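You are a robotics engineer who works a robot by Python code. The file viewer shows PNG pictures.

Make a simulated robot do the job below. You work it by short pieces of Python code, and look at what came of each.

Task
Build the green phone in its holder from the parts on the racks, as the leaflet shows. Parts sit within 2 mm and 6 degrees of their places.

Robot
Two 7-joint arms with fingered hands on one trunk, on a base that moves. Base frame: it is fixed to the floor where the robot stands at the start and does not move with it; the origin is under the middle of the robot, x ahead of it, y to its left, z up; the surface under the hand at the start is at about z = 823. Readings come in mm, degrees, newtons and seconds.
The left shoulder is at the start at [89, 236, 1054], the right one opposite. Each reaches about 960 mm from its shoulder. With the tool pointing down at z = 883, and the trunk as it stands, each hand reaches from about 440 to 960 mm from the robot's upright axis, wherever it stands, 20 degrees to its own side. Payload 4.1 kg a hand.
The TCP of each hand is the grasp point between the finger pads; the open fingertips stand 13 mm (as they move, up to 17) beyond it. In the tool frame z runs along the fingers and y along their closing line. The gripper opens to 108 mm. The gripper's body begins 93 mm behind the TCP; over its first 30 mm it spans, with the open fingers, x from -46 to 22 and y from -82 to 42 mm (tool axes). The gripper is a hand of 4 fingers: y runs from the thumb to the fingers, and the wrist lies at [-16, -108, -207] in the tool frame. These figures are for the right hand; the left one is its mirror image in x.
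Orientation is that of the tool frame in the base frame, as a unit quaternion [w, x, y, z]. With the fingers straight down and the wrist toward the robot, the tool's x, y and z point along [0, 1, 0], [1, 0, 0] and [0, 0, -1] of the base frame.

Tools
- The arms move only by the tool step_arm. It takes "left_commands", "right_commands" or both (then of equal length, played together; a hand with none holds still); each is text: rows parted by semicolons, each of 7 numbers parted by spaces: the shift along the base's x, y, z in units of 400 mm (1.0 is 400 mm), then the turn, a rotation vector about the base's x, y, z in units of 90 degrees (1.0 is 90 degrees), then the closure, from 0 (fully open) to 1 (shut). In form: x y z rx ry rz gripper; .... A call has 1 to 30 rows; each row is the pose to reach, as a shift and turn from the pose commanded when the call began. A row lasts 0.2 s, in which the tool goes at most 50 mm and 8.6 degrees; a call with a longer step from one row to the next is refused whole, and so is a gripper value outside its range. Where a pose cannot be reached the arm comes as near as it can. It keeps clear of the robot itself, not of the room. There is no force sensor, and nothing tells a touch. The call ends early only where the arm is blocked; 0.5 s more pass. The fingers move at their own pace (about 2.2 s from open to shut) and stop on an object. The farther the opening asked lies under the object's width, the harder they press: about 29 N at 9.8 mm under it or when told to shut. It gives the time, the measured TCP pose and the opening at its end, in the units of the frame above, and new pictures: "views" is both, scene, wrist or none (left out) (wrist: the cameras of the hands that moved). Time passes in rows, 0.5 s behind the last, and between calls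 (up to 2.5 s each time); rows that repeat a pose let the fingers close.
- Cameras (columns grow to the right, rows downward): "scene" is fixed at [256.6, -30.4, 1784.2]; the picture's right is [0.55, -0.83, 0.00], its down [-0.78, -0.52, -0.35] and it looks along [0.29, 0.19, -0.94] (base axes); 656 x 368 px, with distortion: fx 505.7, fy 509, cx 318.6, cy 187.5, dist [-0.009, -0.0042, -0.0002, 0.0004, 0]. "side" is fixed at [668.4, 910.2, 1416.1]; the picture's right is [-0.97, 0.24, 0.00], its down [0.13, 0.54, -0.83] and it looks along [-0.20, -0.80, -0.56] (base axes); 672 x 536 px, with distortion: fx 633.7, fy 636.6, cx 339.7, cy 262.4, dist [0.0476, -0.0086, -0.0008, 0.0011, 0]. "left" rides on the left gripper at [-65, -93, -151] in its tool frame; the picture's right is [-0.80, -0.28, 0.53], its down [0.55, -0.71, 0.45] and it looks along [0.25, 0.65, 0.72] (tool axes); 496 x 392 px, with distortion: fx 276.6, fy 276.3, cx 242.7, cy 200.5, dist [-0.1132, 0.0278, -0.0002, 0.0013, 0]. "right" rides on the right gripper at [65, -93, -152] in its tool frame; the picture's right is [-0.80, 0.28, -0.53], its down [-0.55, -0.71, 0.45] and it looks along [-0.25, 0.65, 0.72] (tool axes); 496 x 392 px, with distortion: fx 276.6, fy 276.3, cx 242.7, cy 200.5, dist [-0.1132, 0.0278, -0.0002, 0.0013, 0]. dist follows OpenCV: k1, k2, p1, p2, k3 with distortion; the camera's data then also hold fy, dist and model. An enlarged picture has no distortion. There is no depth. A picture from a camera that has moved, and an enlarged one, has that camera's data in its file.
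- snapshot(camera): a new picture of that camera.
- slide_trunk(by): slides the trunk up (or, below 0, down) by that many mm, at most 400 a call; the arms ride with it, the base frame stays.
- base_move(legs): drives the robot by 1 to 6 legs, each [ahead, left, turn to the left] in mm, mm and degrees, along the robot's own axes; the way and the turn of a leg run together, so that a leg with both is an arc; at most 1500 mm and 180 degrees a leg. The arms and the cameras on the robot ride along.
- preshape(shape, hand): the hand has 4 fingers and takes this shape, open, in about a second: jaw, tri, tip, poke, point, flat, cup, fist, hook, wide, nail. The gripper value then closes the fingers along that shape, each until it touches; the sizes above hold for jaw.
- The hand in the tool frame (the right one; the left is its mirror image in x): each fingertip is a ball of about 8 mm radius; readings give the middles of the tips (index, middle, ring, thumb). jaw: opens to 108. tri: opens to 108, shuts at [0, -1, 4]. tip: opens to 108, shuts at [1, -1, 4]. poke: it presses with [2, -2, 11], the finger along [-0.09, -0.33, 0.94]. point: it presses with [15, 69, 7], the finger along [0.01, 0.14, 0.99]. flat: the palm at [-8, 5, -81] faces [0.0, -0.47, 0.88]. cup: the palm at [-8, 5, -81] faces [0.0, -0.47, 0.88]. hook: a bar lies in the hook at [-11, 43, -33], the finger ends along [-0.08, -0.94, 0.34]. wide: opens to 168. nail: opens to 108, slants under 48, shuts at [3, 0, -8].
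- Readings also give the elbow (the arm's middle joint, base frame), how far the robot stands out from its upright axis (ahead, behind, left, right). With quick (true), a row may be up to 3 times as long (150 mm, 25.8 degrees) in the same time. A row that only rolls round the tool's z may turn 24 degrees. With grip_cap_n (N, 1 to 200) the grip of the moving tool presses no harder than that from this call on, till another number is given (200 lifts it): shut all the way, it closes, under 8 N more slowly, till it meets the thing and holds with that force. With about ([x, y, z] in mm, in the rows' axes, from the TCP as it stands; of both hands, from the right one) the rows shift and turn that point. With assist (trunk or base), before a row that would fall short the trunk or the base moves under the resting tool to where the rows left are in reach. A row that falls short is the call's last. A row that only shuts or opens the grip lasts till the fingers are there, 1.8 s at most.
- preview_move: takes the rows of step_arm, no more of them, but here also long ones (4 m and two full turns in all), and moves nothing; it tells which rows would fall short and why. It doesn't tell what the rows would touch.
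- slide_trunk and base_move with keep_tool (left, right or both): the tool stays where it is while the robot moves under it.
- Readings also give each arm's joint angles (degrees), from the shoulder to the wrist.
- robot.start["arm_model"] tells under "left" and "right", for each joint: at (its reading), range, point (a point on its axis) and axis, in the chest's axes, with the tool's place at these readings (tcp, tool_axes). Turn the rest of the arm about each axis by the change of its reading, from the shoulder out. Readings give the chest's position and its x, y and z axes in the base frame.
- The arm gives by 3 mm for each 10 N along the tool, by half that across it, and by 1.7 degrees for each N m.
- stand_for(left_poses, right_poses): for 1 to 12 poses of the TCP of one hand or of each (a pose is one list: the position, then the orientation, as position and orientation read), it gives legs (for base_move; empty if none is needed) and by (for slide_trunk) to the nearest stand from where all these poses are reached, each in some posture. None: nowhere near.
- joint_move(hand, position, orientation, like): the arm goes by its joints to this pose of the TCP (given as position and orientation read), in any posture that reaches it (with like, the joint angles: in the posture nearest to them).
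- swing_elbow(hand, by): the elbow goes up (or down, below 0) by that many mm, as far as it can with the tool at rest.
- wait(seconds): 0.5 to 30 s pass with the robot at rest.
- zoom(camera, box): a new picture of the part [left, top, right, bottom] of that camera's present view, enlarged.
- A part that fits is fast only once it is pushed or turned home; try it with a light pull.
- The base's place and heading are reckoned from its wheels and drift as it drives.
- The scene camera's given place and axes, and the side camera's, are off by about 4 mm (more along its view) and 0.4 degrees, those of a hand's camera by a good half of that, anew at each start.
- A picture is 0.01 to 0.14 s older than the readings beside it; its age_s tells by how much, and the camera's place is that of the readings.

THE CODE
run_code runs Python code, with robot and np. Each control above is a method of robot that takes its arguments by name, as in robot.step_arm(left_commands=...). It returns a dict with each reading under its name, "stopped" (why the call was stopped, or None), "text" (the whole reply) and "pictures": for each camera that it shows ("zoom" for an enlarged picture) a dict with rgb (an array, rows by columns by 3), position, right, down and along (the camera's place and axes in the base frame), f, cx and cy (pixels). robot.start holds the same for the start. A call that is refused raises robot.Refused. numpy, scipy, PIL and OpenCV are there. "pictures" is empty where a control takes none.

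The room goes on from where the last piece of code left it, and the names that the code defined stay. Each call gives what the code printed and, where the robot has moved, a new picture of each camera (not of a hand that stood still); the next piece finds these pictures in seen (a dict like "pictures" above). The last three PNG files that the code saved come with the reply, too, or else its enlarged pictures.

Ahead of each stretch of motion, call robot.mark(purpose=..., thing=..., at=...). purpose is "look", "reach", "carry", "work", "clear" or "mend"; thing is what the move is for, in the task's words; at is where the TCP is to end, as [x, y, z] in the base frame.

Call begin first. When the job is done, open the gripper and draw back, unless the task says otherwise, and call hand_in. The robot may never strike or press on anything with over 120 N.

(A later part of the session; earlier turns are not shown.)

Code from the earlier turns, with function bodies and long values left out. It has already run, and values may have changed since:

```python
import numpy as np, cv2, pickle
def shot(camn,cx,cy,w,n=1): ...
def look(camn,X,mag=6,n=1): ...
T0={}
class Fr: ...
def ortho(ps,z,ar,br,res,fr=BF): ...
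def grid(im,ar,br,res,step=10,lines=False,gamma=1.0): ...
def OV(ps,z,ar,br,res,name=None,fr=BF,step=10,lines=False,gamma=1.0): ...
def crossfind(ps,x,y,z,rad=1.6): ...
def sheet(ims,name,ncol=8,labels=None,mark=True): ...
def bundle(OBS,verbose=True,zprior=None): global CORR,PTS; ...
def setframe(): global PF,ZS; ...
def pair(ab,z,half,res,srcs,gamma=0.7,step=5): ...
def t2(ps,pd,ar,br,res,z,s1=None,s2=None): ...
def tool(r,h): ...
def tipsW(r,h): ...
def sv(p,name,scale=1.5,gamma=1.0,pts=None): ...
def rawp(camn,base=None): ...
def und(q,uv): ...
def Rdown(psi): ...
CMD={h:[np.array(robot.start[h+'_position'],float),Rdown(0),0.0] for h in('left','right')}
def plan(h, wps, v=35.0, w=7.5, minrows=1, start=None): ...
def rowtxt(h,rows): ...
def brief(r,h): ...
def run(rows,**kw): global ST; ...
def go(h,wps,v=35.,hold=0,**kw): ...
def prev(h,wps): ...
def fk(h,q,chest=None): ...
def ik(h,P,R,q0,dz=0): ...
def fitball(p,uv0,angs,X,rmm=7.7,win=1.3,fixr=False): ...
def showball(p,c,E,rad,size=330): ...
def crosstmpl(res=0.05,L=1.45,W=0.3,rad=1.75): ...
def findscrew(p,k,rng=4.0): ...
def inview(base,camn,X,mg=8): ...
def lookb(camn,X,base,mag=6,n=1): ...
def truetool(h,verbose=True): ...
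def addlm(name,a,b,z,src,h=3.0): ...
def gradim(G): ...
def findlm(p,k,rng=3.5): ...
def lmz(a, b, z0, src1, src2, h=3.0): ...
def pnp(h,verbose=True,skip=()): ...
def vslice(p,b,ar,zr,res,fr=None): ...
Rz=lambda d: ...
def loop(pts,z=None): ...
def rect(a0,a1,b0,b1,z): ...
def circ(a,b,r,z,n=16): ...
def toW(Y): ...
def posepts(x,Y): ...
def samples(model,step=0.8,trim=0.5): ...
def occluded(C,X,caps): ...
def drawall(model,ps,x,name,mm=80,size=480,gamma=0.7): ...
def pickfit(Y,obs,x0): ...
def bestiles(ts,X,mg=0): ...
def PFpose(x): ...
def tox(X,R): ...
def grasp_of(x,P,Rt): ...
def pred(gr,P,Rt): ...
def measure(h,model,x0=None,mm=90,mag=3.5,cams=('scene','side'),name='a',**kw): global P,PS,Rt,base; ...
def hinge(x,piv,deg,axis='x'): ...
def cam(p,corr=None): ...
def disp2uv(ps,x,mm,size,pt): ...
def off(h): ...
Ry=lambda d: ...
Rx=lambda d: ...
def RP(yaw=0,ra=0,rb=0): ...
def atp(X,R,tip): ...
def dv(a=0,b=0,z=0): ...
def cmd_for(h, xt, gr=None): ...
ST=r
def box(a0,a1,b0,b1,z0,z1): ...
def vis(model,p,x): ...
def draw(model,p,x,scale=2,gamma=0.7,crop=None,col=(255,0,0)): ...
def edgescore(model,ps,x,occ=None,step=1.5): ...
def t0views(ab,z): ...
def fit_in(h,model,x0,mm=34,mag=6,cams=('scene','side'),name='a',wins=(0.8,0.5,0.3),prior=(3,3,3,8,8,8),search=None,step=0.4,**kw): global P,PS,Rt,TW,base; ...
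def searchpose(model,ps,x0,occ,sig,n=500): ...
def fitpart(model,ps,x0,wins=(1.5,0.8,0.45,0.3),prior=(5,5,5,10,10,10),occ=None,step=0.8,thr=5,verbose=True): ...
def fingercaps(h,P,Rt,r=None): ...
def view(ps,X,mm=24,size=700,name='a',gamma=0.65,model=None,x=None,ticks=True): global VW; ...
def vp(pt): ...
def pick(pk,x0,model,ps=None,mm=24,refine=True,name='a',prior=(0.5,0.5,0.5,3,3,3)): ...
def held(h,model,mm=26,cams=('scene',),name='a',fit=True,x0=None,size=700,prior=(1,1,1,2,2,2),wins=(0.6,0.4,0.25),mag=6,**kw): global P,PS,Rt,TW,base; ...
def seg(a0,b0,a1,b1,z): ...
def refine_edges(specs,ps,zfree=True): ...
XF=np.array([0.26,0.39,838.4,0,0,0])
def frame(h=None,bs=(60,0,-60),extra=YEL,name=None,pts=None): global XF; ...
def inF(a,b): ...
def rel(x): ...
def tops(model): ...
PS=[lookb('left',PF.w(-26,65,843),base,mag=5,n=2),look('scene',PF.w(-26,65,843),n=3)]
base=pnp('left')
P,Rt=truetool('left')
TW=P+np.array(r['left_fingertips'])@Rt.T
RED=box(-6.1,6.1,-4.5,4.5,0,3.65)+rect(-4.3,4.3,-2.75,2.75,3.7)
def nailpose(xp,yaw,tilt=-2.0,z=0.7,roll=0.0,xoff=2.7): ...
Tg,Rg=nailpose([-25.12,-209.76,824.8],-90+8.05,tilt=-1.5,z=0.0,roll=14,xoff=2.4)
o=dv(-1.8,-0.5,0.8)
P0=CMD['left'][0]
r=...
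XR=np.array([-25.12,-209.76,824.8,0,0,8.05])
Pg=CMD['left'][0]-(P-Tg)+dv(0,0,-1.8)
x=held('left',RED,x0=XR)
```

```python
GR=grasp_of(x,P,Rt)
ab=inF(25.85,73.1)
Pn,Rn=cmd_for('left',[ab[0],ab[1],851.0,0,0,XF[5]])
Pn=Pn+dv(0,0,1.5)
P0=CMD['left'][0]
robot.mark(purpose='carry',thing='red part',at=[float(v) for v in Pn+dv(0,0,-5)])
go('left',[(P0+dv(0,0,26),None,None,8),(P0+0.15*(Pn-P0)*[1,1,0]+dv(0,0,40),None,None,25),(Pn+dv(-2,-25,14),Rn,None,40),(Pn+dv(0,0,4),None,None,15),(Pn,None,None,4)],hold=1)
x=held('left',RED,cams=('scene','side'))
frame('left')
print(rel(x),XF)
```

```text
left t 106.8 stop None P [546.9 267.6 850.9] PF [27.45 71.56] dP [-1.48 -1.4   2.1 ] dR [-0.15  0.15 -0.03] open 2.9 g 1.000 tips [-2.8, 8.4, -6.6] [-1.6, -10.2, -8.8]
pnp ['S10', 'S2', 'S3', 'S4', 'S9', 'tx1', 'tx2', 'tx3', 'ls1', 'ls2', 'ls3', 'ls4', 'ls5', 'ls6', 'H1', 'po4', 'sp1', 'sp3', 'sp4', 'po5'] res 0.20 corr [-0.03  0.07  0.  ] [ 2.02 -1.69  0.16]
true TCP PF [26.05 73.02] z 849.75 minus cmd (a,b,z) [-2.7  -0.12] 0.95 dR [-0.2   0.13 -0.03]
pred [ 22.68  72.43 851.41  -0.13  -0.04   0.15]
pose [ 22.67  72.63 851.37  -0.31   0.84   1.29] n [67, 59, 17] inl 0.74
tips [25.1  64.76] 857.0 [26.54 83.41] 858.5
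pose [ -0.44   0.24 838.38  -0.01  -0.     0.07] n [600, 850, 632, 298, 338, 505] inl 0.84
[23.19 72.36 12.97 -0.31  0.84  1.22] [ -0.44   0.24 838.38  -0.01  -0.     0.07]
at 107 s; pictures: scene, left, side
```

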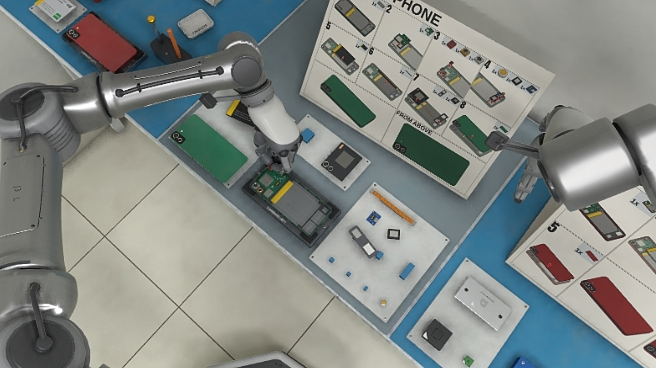

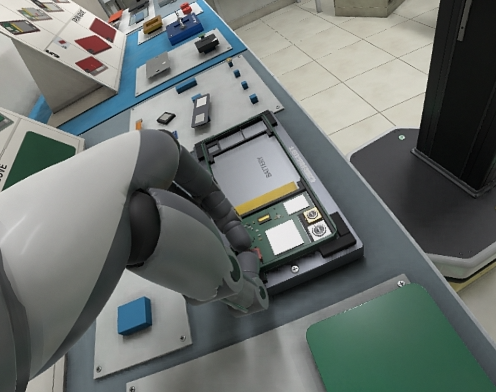

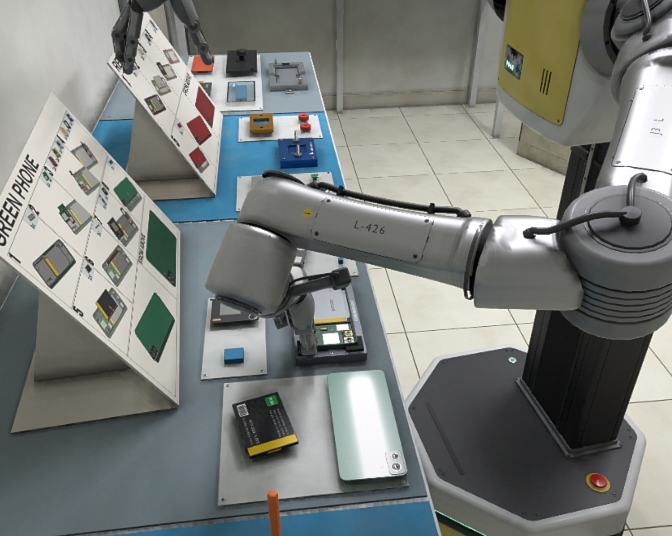

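```python
view(PS,PFpose(x)[0]+[0,0,1],mm=26,size=700,name='a',model=RED,x=x)
view(PS,PFpose(x)[0]+[0,0,1],mm=26,size=700,name='b')
```

```text
at 107 s; pictures: none, as the robot has not moved
```

View a.png

```text
The path a.png is not an absolute path, it should start with `/`. Maybe you meant /a.png?
```

View /workdir/runs/start0/a.png

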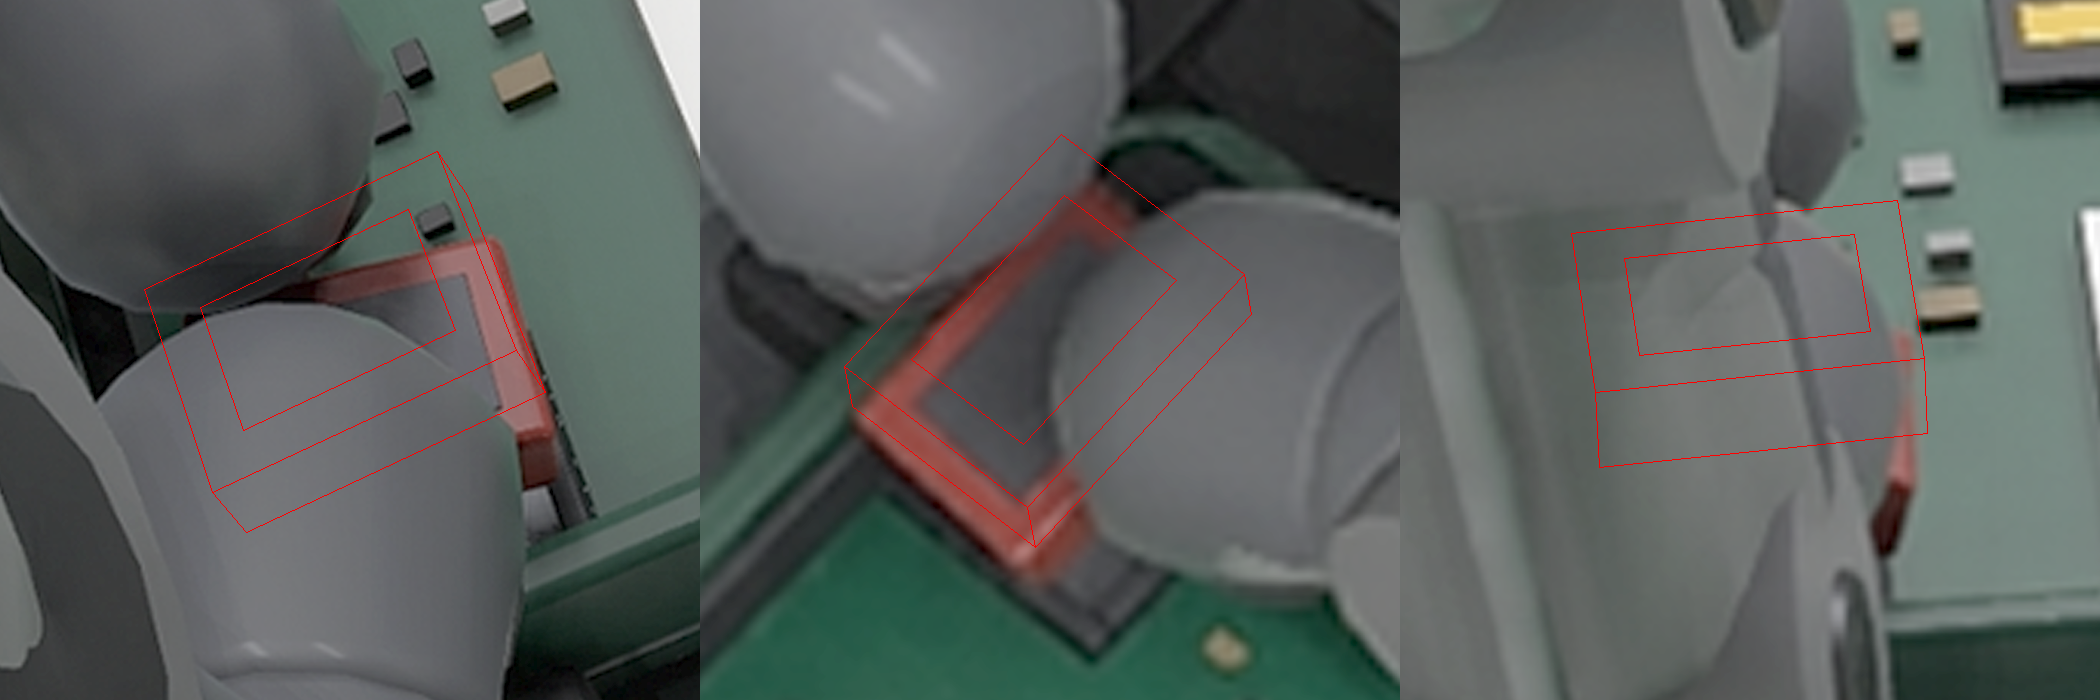

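View /workdir/runs/start0/b.png

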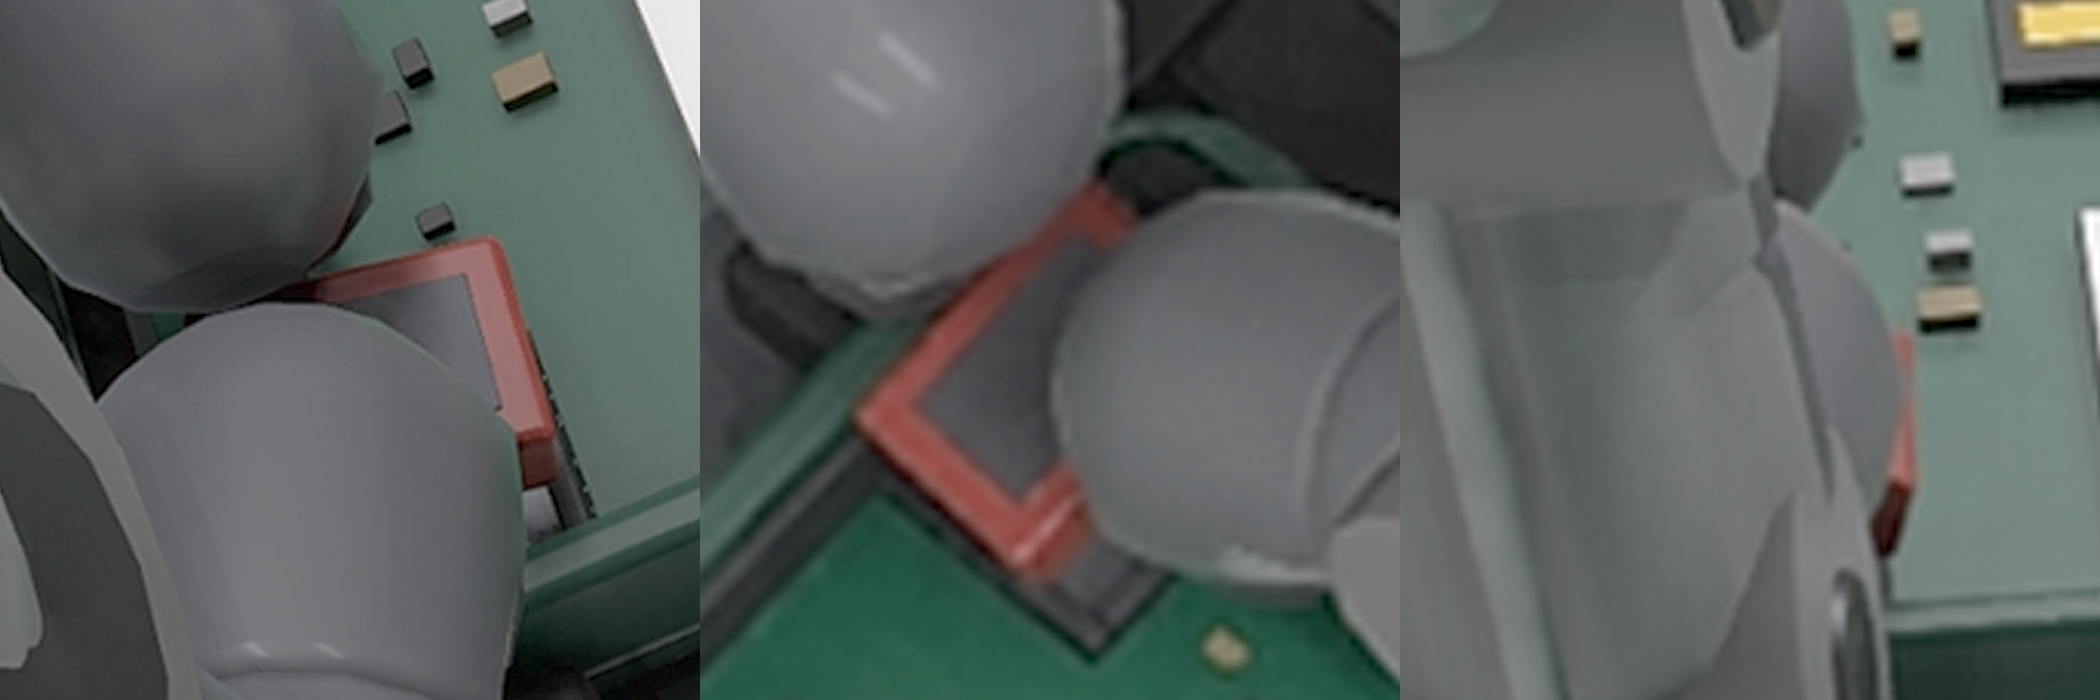

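```python
import os
x=pick([((-6.1,-4.5,3.65),(497,236)),((-6.1,4.5,3.65),(556,432)),((-6.1,4.5,0),(555,483)),((-6.1,4.5,3.65),(853,412)),((-6.1,-4.5,3.65),(1018,560)),((6.1,4.5,3.65),(1098,178)),((-6.1,-4.5,0),(1040,585))],x+[0,0,-3,0,0,0],RED,mm=26)
print(rel(x),P)
```

```text
picked [ 23.32  72.56 847.     1.06 -10.58  -5.6 ] res 0.28
pose [ 23.16  72.64 846.94   2.16 -10.77  -5.2 ] n [54, 75, 13] inl 0.82
[ 23.69  72.37   8.54   2.16 -10.77  -5.27] [545.69 269.22 849.75]
at 107 s; pictures: none, as the robot has not moved
```

View /workdir/runs/start0/a.png

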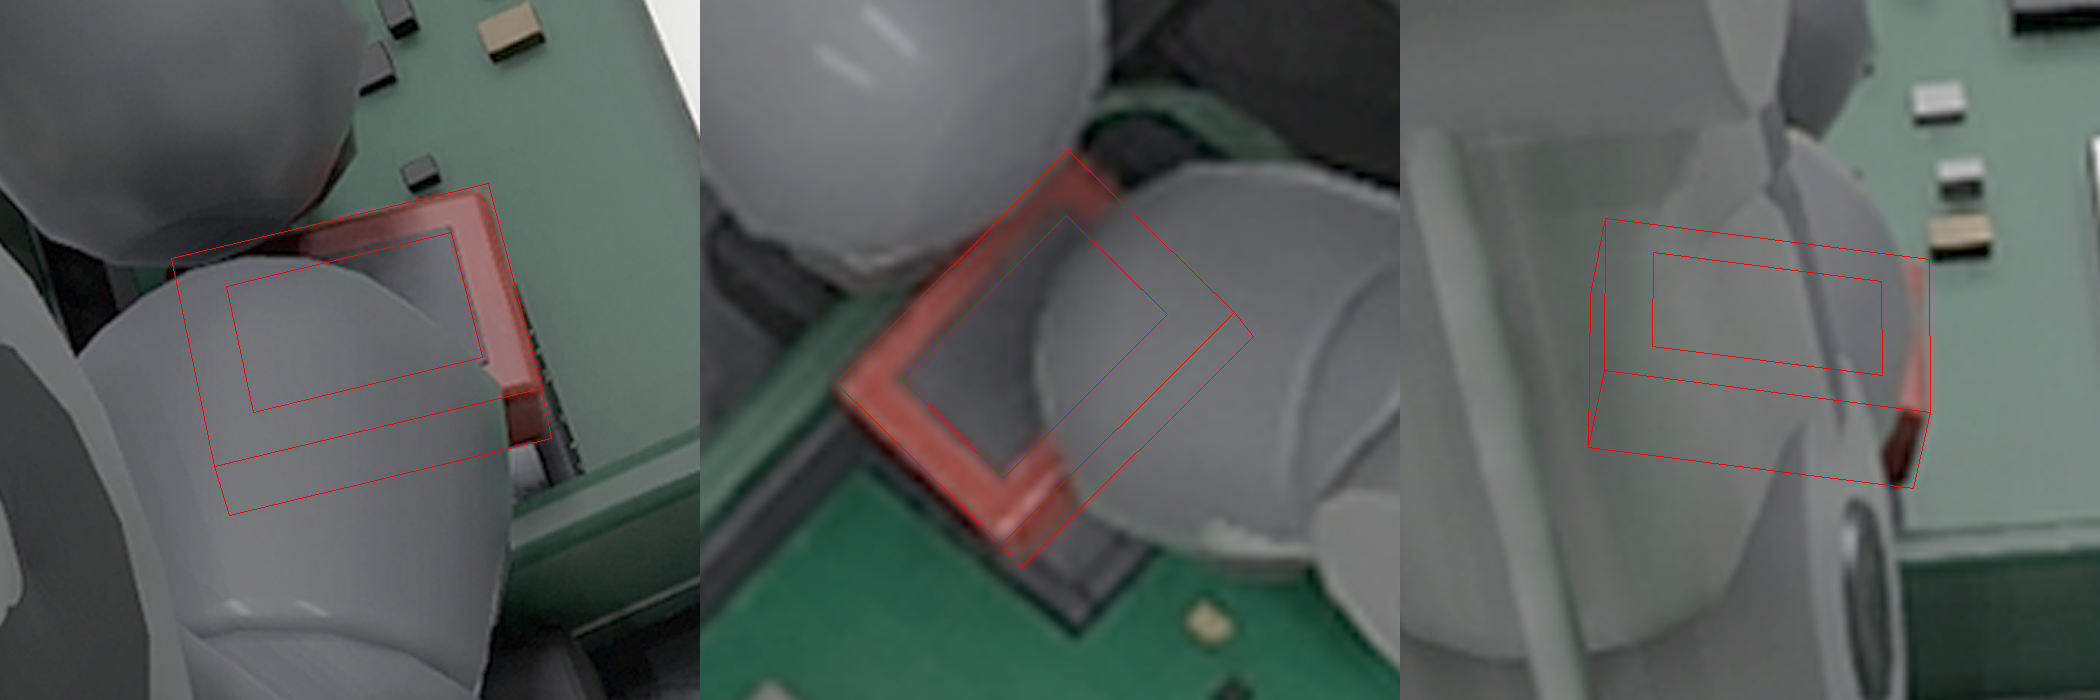

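```python
GR=grasp_of(x,P,Rt)
print(np.array(ST['left_fingertips']))
ab=inF(25.95,73.15)
for ry in (-10.8,-4,0):
    X,R=PFpose(np.array([ab[0],ab[1],844.0,1.0,ry,XF[5]])); Rn=R@GR[1].T; Pn=X-Rn@GR[0]
    T=Pn+np.array(ST['left_fingertips'])@Rn.T
    print(ry,PF.l(Pn),Pn[2],[ (PF.l(t).round(1),round(t[2],1)) for t in T])
```

```text
[[ -2.8   8.4  -6.6]
 [  8.2  -4.3 -58. ]
 [ 27.   -7.1 -66.6]
 [ -1.6 -10.2  -8.8]]
-10.8 [28.26 74.12] 846.7909866737812 [(array([28. , 65.9]), np.float64(854.2)), (array([49.9, 82.9]), np.float64(900.7)), (array([69.9, 87.9]), np.float64(904.2)), (array([27.8, 84.7]), np.float64(855.3))]
-4 [28.57 74.12] 846.435179514416 [(array([29.2, 65.9]), np.float64(853.8)), (array([56.5, 82.9]), np.float64(897.4)), (array([76.7, 87.9]), np.float64(898.5)), (array([29.2, 84.7]), np.float64(854.9))]
0 [28.74 74.12] 846.2095353202727 [(array([29.9, 66. ]), np.float64(853.6)), (array([60.1, 82.9]), np.float64(895.1)), (array([80.4, 87.9]), np.float64(894.8)), (array([29.9, 84.7]), np.float64(854.6))]
at 107 s; pictures: none, as the robot has not moved
```

```python
Pn,Rn=cmd_for('left',[ab[0],ab[1],844.9,1.0,-3.5,XF[5]])
go('left',[(Pn+dv(0,0,1.5),Rn,None,3),(Pn,None,None,1.5)],hold=0)
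x=held('left',RED,cams=('scene',),wins=(0.8,0.5,0.3),prior=(1,1,1,3,5,3))
print(rel(x))
```

```text
left t 107.9 stop None P [550.3 268.7 848.4] PF [30.69 73.08] dP [-0.74 -1.06  2.04] dR [-0.05 -0.   -0.22] open 2.9 g 1.000 tips [-2.8, 8.4, -6.6] [-1.6, -10.2, -8.8]
pnp ['S1', 'S10', 'S2', 'S3', 'S4', 'S8', 'S9', 'tx1', 'tx2', 'tx3', 'ls1', 'ls2', 'ls3', 'ls4', 'ls5', 'ls6', 'H1', 'po4', 'sp1', 'sp3', 'sp4', 'po5'] res 0.19 corr [0.05 0.12 0.1 ] [ 0.71 -1.06  1.17]
true TCP PF [28.8  73.66] z 847.69 minus cmd (a,b,z) [-2.49 -0.58] 1.33 dR [-0.07  0.05 -0.16]
pred [ 25.63  72.98 845.28   1.15  -3.55  -0.1 ]
pose [ 25.85  72.93 845.52   1.59  -9.04   0.58] n [59, 91] inl 0.79
tips [29.49 65.47] 855.1 [29.47 84.2 ] 856.2
[26.38 72.66  7.12  1.59 -9.04  0.51]
at 108 s; pictures: scene, left, side, a.png
```

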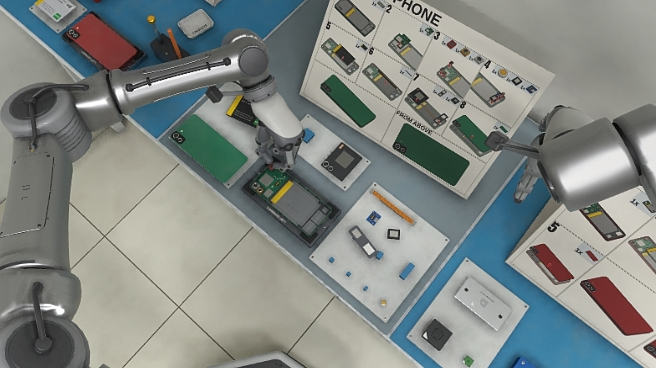

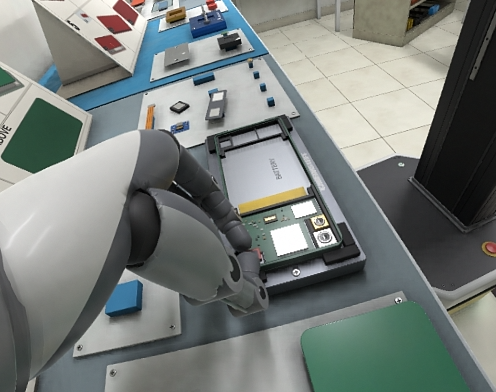

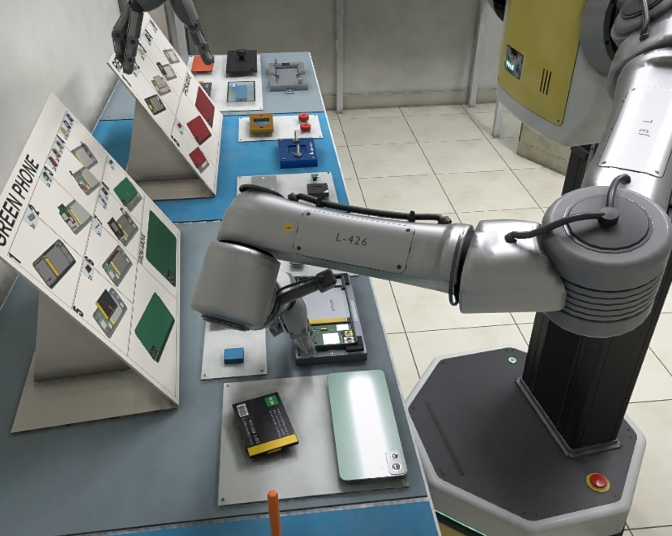

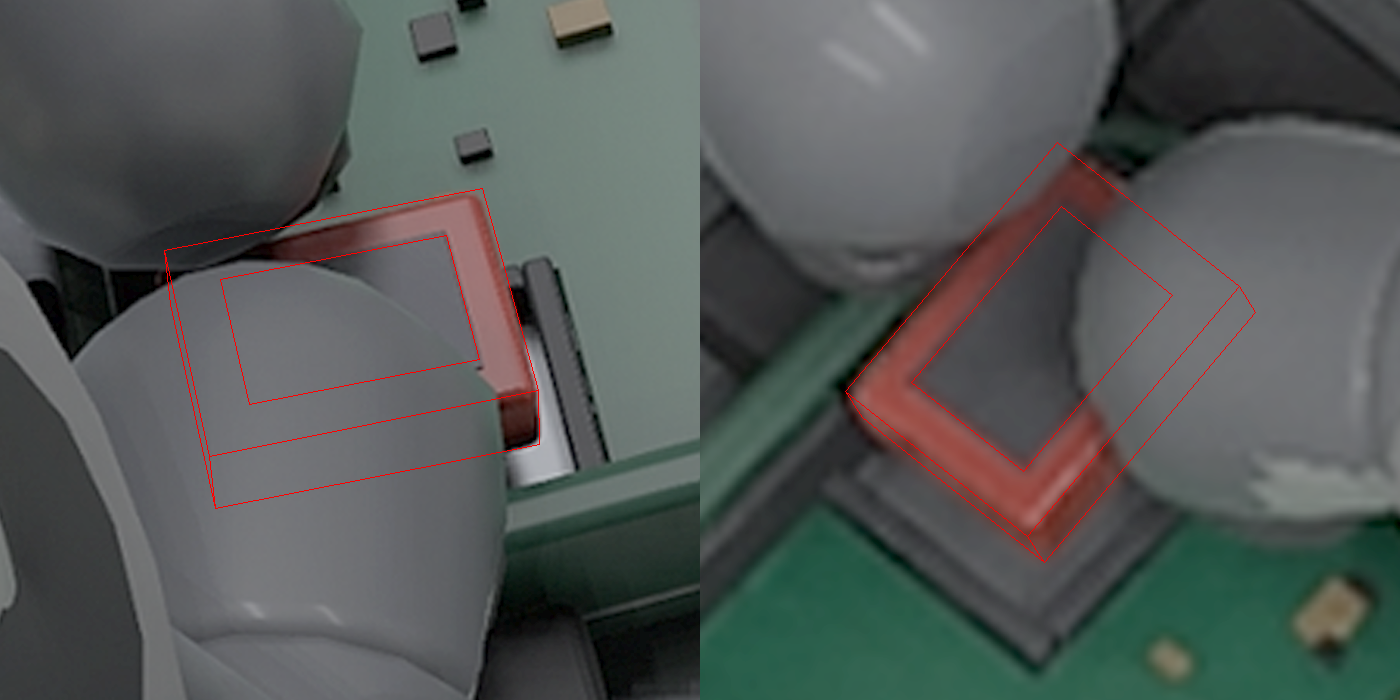

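```python
X=PFpose(x)[0]
PS=PS[:2]+[look('side',X,n=4)]
xp=pred(GR,P,Rt)
view(PS,X+[0,0,2],mm=22,size=700,name='a',model=RED,x=xp)
view(PS,X+[0,0,2],mm=22,size=700,name='b',gamma=0.5)
```

```text
at 108 s; pictures: none, as the robot has not moved
```

View /workdir/runs/start0/a.png

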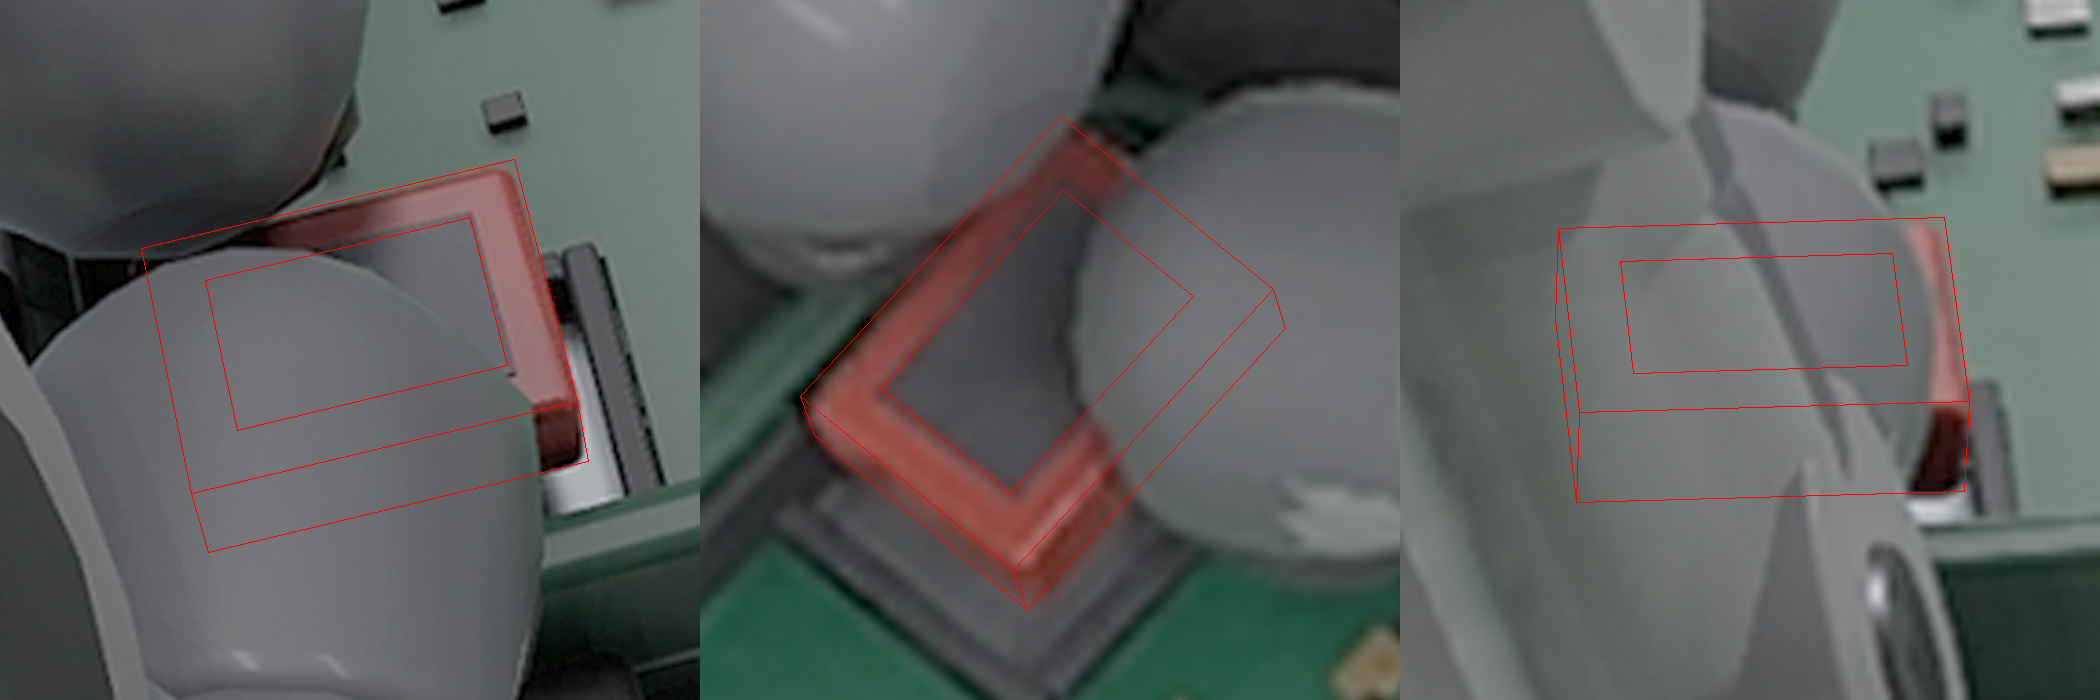

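View /workdir/runs/start0/b.png

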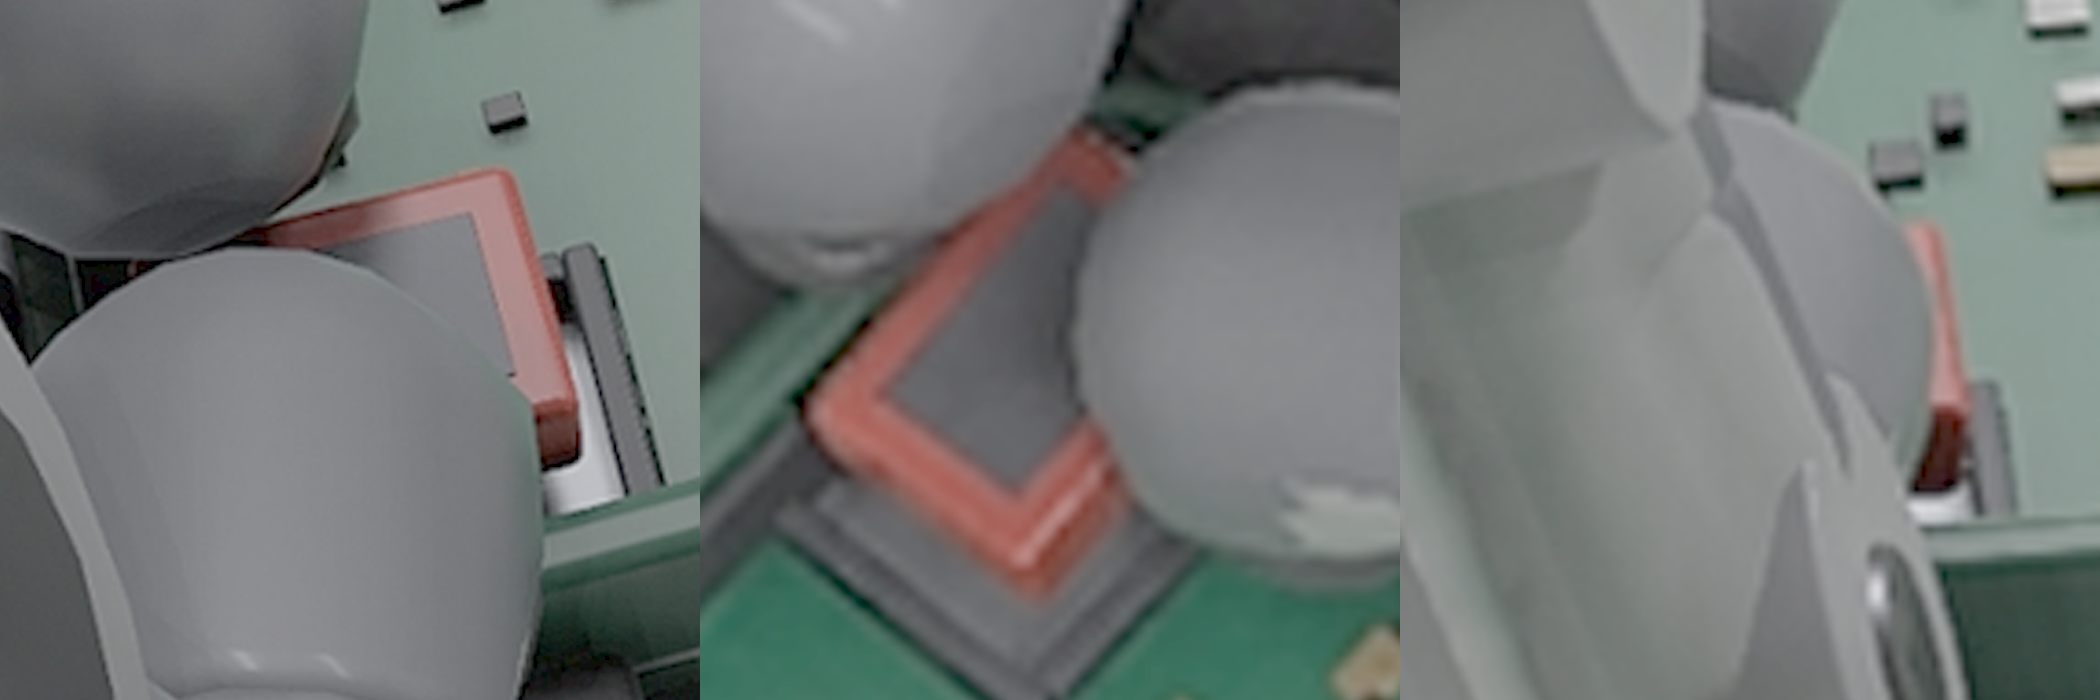

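```python
go('left',[(CMD['left'][0]+dv(-0.25,0.35,-2.0),None,None,1.0)],hold=0)
x=held('left',RED,cams=('scene','side'),fit=False,mm=22)
print(rel(x))
x2=fitpart(RED,PS,x,wins=(0.5,0.35,0.25),prior=(0.7,0.7,0.7,1.5,1.5,1.5),step=0.4,occ=fingercaps('left',P,Rt)); frame('left'); print(rel(x2))
```

```text
left t 109.0 stop None P [550.9 269.7 846.8] PF [31.16 74.15] dP [ 0.06 -0.44  2.44] dR [-0.07 -0.   -0.33] open 3.3 g 1.000 tips [-2.8, 8.4, -6.6] [-1.6, -10.2, -8.8]
pnp ['S1', 'S10', 'S2', 'S3', 'S4', 'S8', 'S9', 'tx1', 'tx2', 'tx3', 'ls1', 'ls2', 'ls3', 'ls4', 'ls5', 'ls6', 'H1', 'po4', 'sp1', 'sp3', 'sp4', 'po5'] res 0.22 corr [ 0.01  0.1  -0.15] [ 1.51 -2.65  2.04]
true TCP PF [29.17 74.54] z 845.66 minus cmd (a,b,z) [-1.87 -0.05] 1.30 dR [-0.05 -0.09 -0.2 ]
pred [ 26.01  73.86 843.24   1.19  -3.69  -0.14]
tips [29.84 66.34] 853.0 [29.83 85.08] 854.2
[26.53 73.59  4.84  1.19 -3.69 -0.21]
pose [ 26.19  73.46 843.26   1.18  -5.62  -0.5 ] n [54, 116, 24] inl 0.89
pose [ -0.38   0.25 838.38  -0.01  -0.     0.06] n [614, 864, 631, 302, 347, 629] inl 0.84
[26.65 73.18  4.86  1.18 -5.62 -0.57]
at 109 s; pictures: scene, side
```

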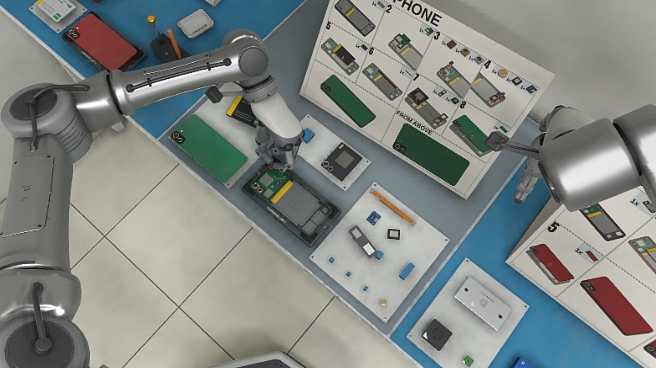

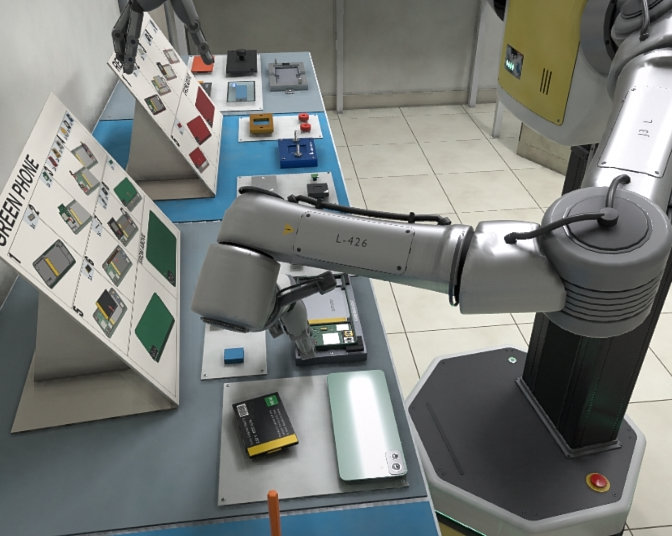

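```python
Pc=CMD['left'][0]
go('left',[(Pc+dv(-0.85,-0.1,0),None,None,1.0),(Pc+dv(-0.85,-0.1,-1.0),None,None,1.0)],hold=0)
x=held('left',RED,cams=('scene','side'),fit=False,mm=22)
print(rel(x))
x2=fitpart(RED,PS,x,wins=(0.5,0.35,0.25),prior=(0.7,0.7,0.7,1.5,1.5,1.5),step=0.4,occ=fingercaps('left',P,Rt)); frame('left'); print(rel(x2))
view(PS,PFpose(x2)[0]+[0,0,2],mm=22,size=600,name='c',model=RED,x=x2)
```

```text
left t 109.9 stop None P [550.5 269.9 846.3] PF [30.73 74.3 ] dP [ 0.52 -0.25  2.94] dR [-0.02 -0.   -0.1 ] open 2.3 g 1.000 tips [-2.8, 8.4, -6.6] [-1.9, -9.6, -9.3]
pnp ['S1', 'S10', 'S2', 'S3', 'S4', 'S8', 'S9', 'tx1', 'tx2', 'tx3', 'ls1', 'ls2', 'ls3', 'ls4', 'ls5', 'ls6', 'H1', 'po4', 'sp1', 'sp3', 'sp4', 'po5'] res 0.18 corr [ 0.02  0.1  -0.15] [ 1.58 -2.53  2.11]
true TCP PF [28.75 74.78] z 845.09 minus cmd (a,b,z) [-1.44  0.3 ] 1.73 dR [-0.04 -0.12 -0.18]
pred [ 25.59  74.11 842.67   1.2   -3.72  -0.11]
tips [29.42 66.59] 852.5 [29.37 84.73] 854.2
[26.05 73.82  4.27  1.2  -3.72 -0.18]
pose [ 25.41  74.2  842.94   0.98  -5.18  -1.12] n [42, 91, 22] inl 0.81
pose [ -0.43   0.24 838.38  -0.01  -0.     0.06] n [614, 864, 632, 301, 345, 628] inl 0.84
[25.92 73.94  4.54  0.98 -5.18 -1.19]
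at 110 s; pictures: scene, side, c.png
```

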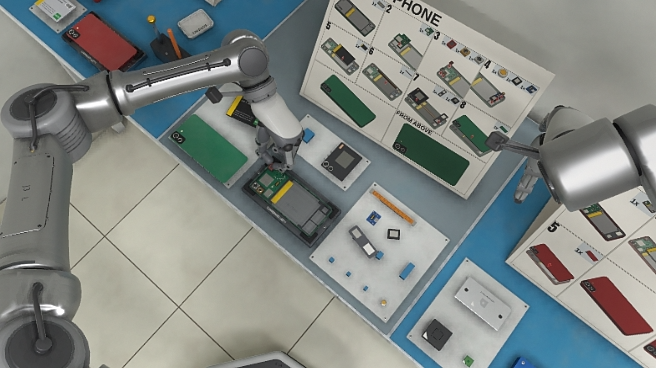

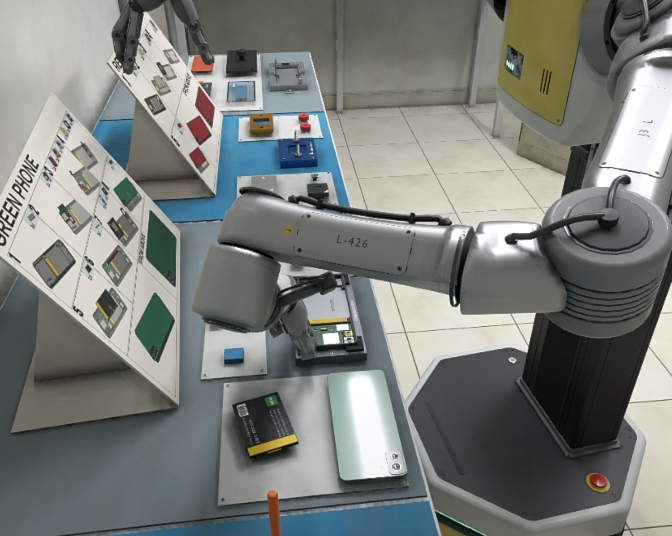

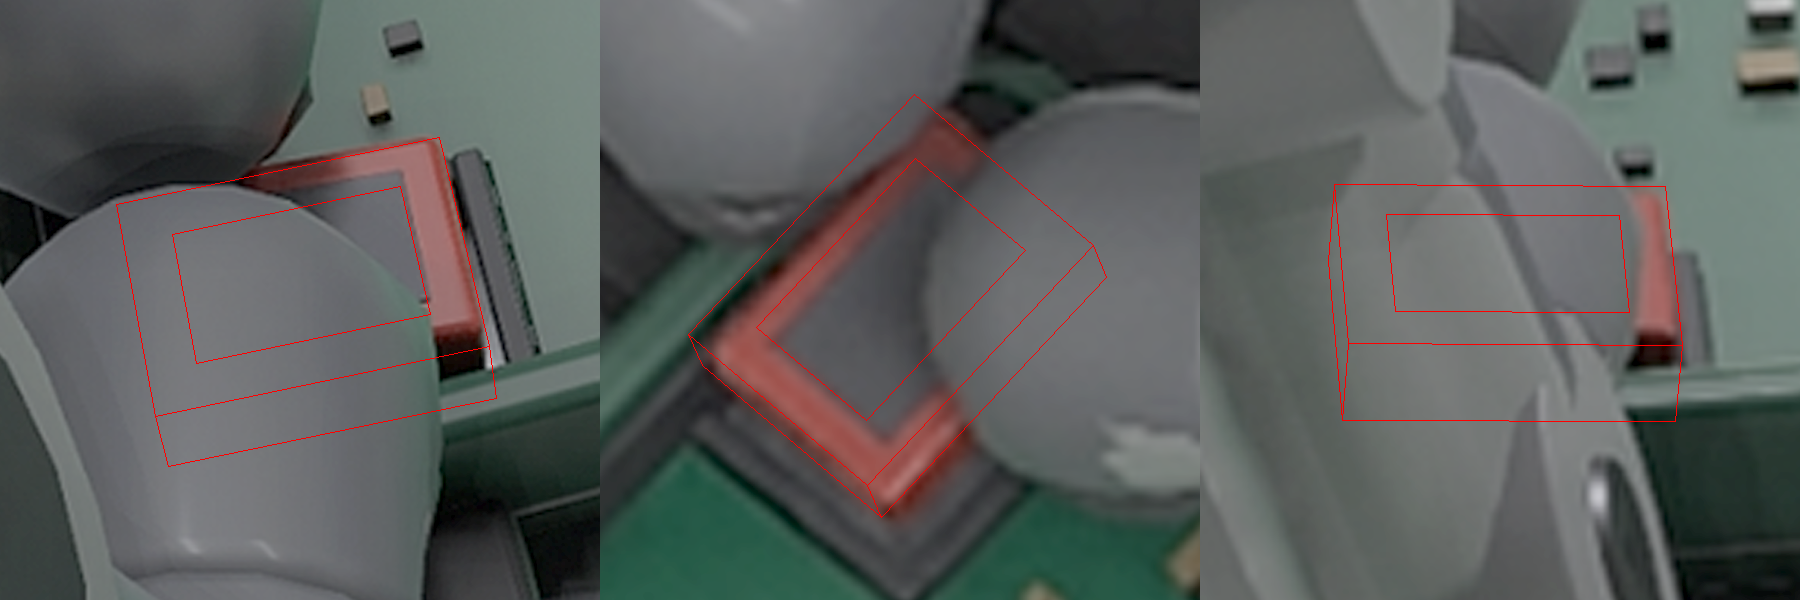

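```python
x3=fitpart(RED,PS,x2+[0,-0.75,0,0,0,0],wins=(0.4,0.3,0.25),prior=(0.7,0.7,0.7,3,3,3),step=0.4,occ=fingercaps('left',P,Rt)); print(rel(x3))
view(PS,PFpose(x2)[0]+[0,0,2],mm=22,size=600,name='b',model=RED,x=x3)
```

```text
pose [ 25.53  73.41 842.92   3.18  -7.85  -1.65] n [46, 90, 24] inl 0.94
[26.03 73.14  4.52  3.18 -7.85 -1.72]
at 110 s; pictures: b.png
```

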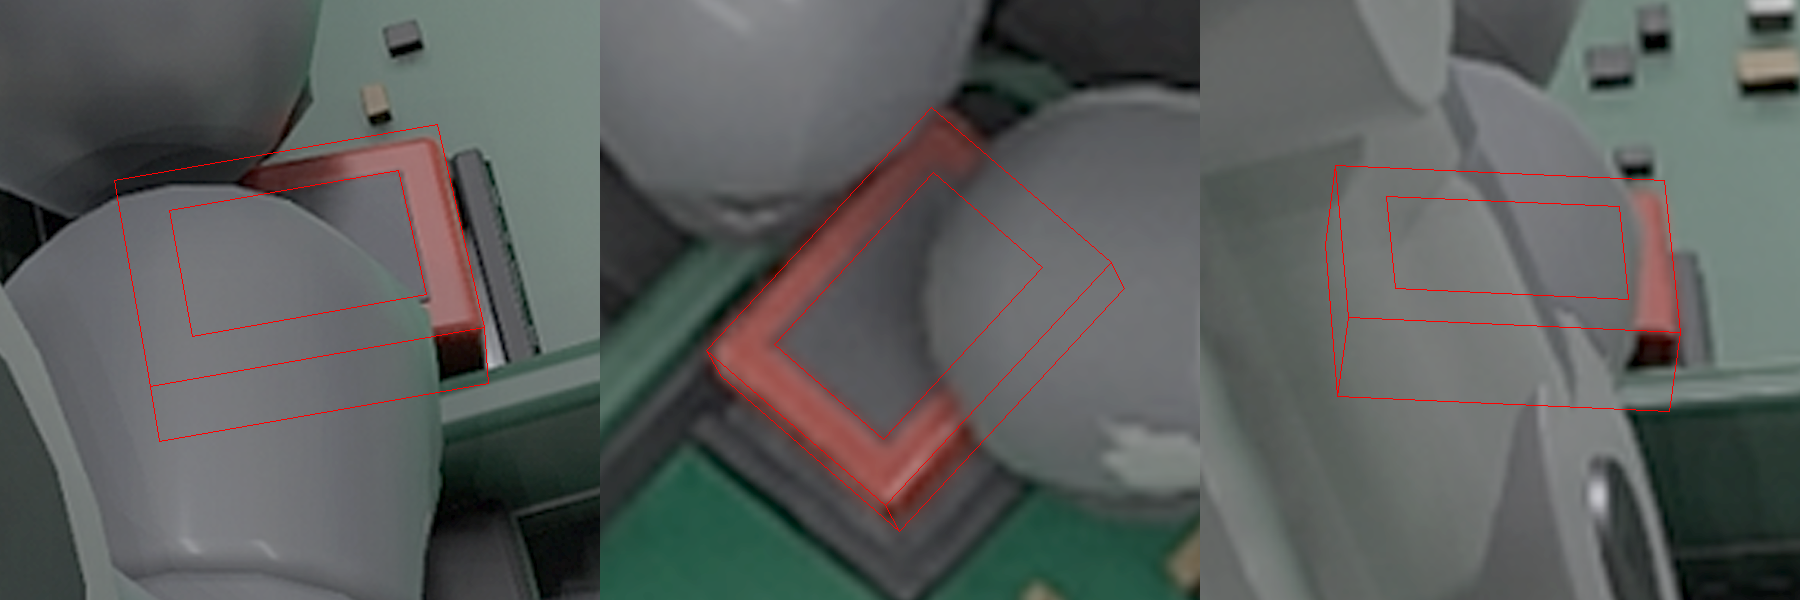

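```python
Pc=CMD['left'][0]
robot.mark(purpose='clear',thing='red part',at=[float(v) for v in Pc+dv(0,0,7)])
go('left',[(Pc,None,0.94),(None,None,None),(Pc+dv(0,0,7),None,None,3.5)],hold=0)
ab=inF(25.9,73.1)
x=held('left',RED,cams=('scene','side'),x0=[ab[0],ab[1],838.4,0,0,0],mm=26,size=600,wins=(0.8,0.5,0.3))
frame('left');print(rel(x))
```

```text
left t 111.4 stop None P [549.4 269.7 852. ] PF [29.67 73.96] dP [-0.58 -0.45  1.64] dR [-0.02  0.11 -0.11] open 7.0 g 0.940 tips [-2.9, 12.1, -6.7] [-1.9, -11.1, -8.2]
pnp ['S1', 'S10', 'S2', 'S3', 'S4', 'S8', 'S9', 'tx1', 'tx2', 'tx3', 'ls1', 'ls2', 'ls3', 'ls4', 'ls5', 'ls6', 'H1', 'po4', 'sp1', 'sp3', 'sp4', 'po5'] res 0.19 corr [ 0.09  0.16 -0.08] [ 0.66 -0.71  0.31]
true TCP PF [28.27 74.43] z 850.53 minus cmd (a,b,z) [-1.92 -0.05] 0.18 dR [-0.02 -0.01 -0.18]
pred [ 25.39  73.37 838.4    0.     0.     0.  ]
pose [ 25.34  73.07 838.97  -0.45  -0.22   1.66] n [40, 139, 0] inl 0.77
tips [29.28 62.55] 858.1 [28.35 85.8 ] 858.6
pose [ -0.42   0.24 838.38  -0.01  -0.     0.07] n [612, 860, 632, 301, 342, 607] inl 0.86
[25.86 72.8   0.57 -0.45 -0.22  1.58]
at 111 s; pictures: scene, left, side, a.png
```

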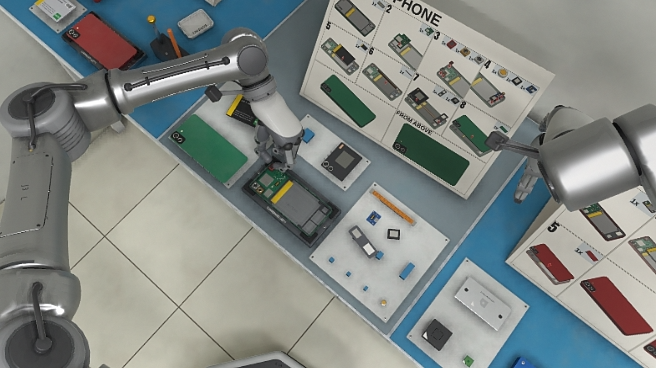

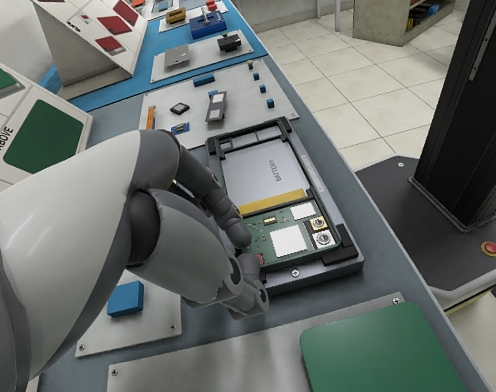

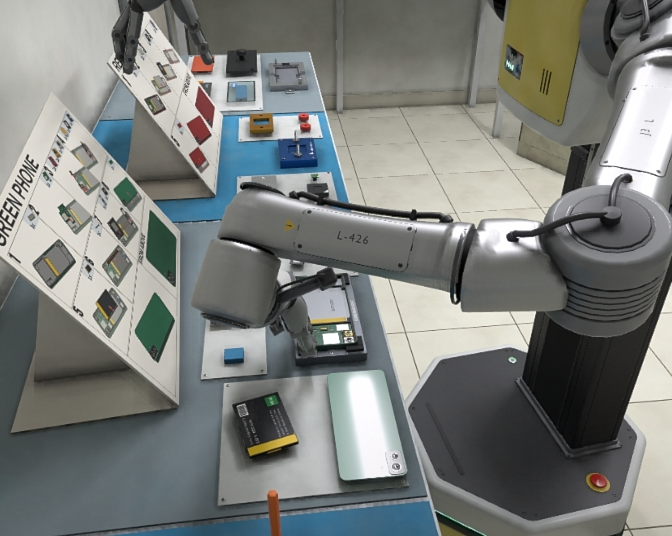

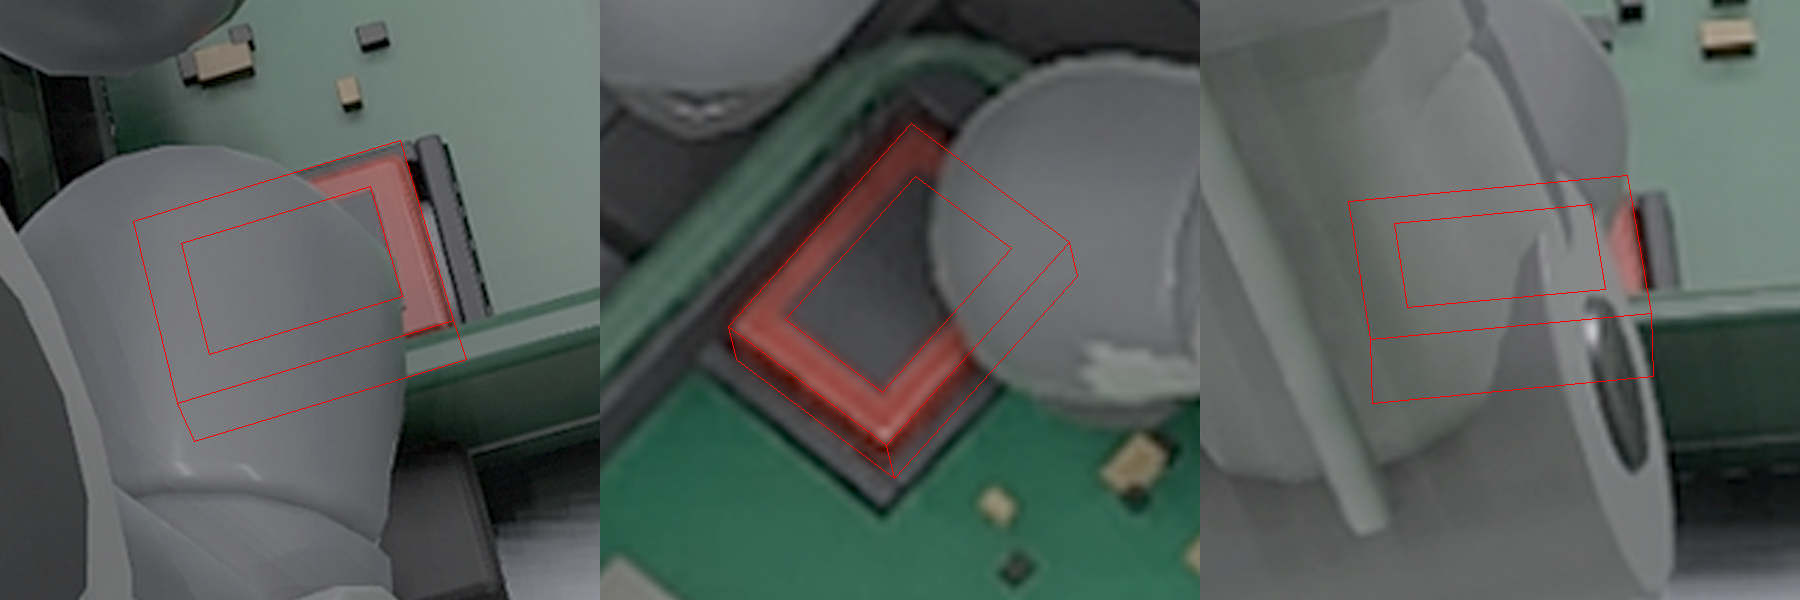

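```python
X=PF.w(79.9,-149.5,826)
PB=[look('scene',X,n=4),look('side',X,n=4),lookb('left',X,base,n=3)]
view(PB,X,mm=40,size=650,name='a',gamma=0.8)
OV([PB[0]],825.6,(60,100),(-170,-130),0.05,'b',fr=PF,step=5,gamma=0.8)
```

```text
at 111 s; pictures: a.png, b.png
```

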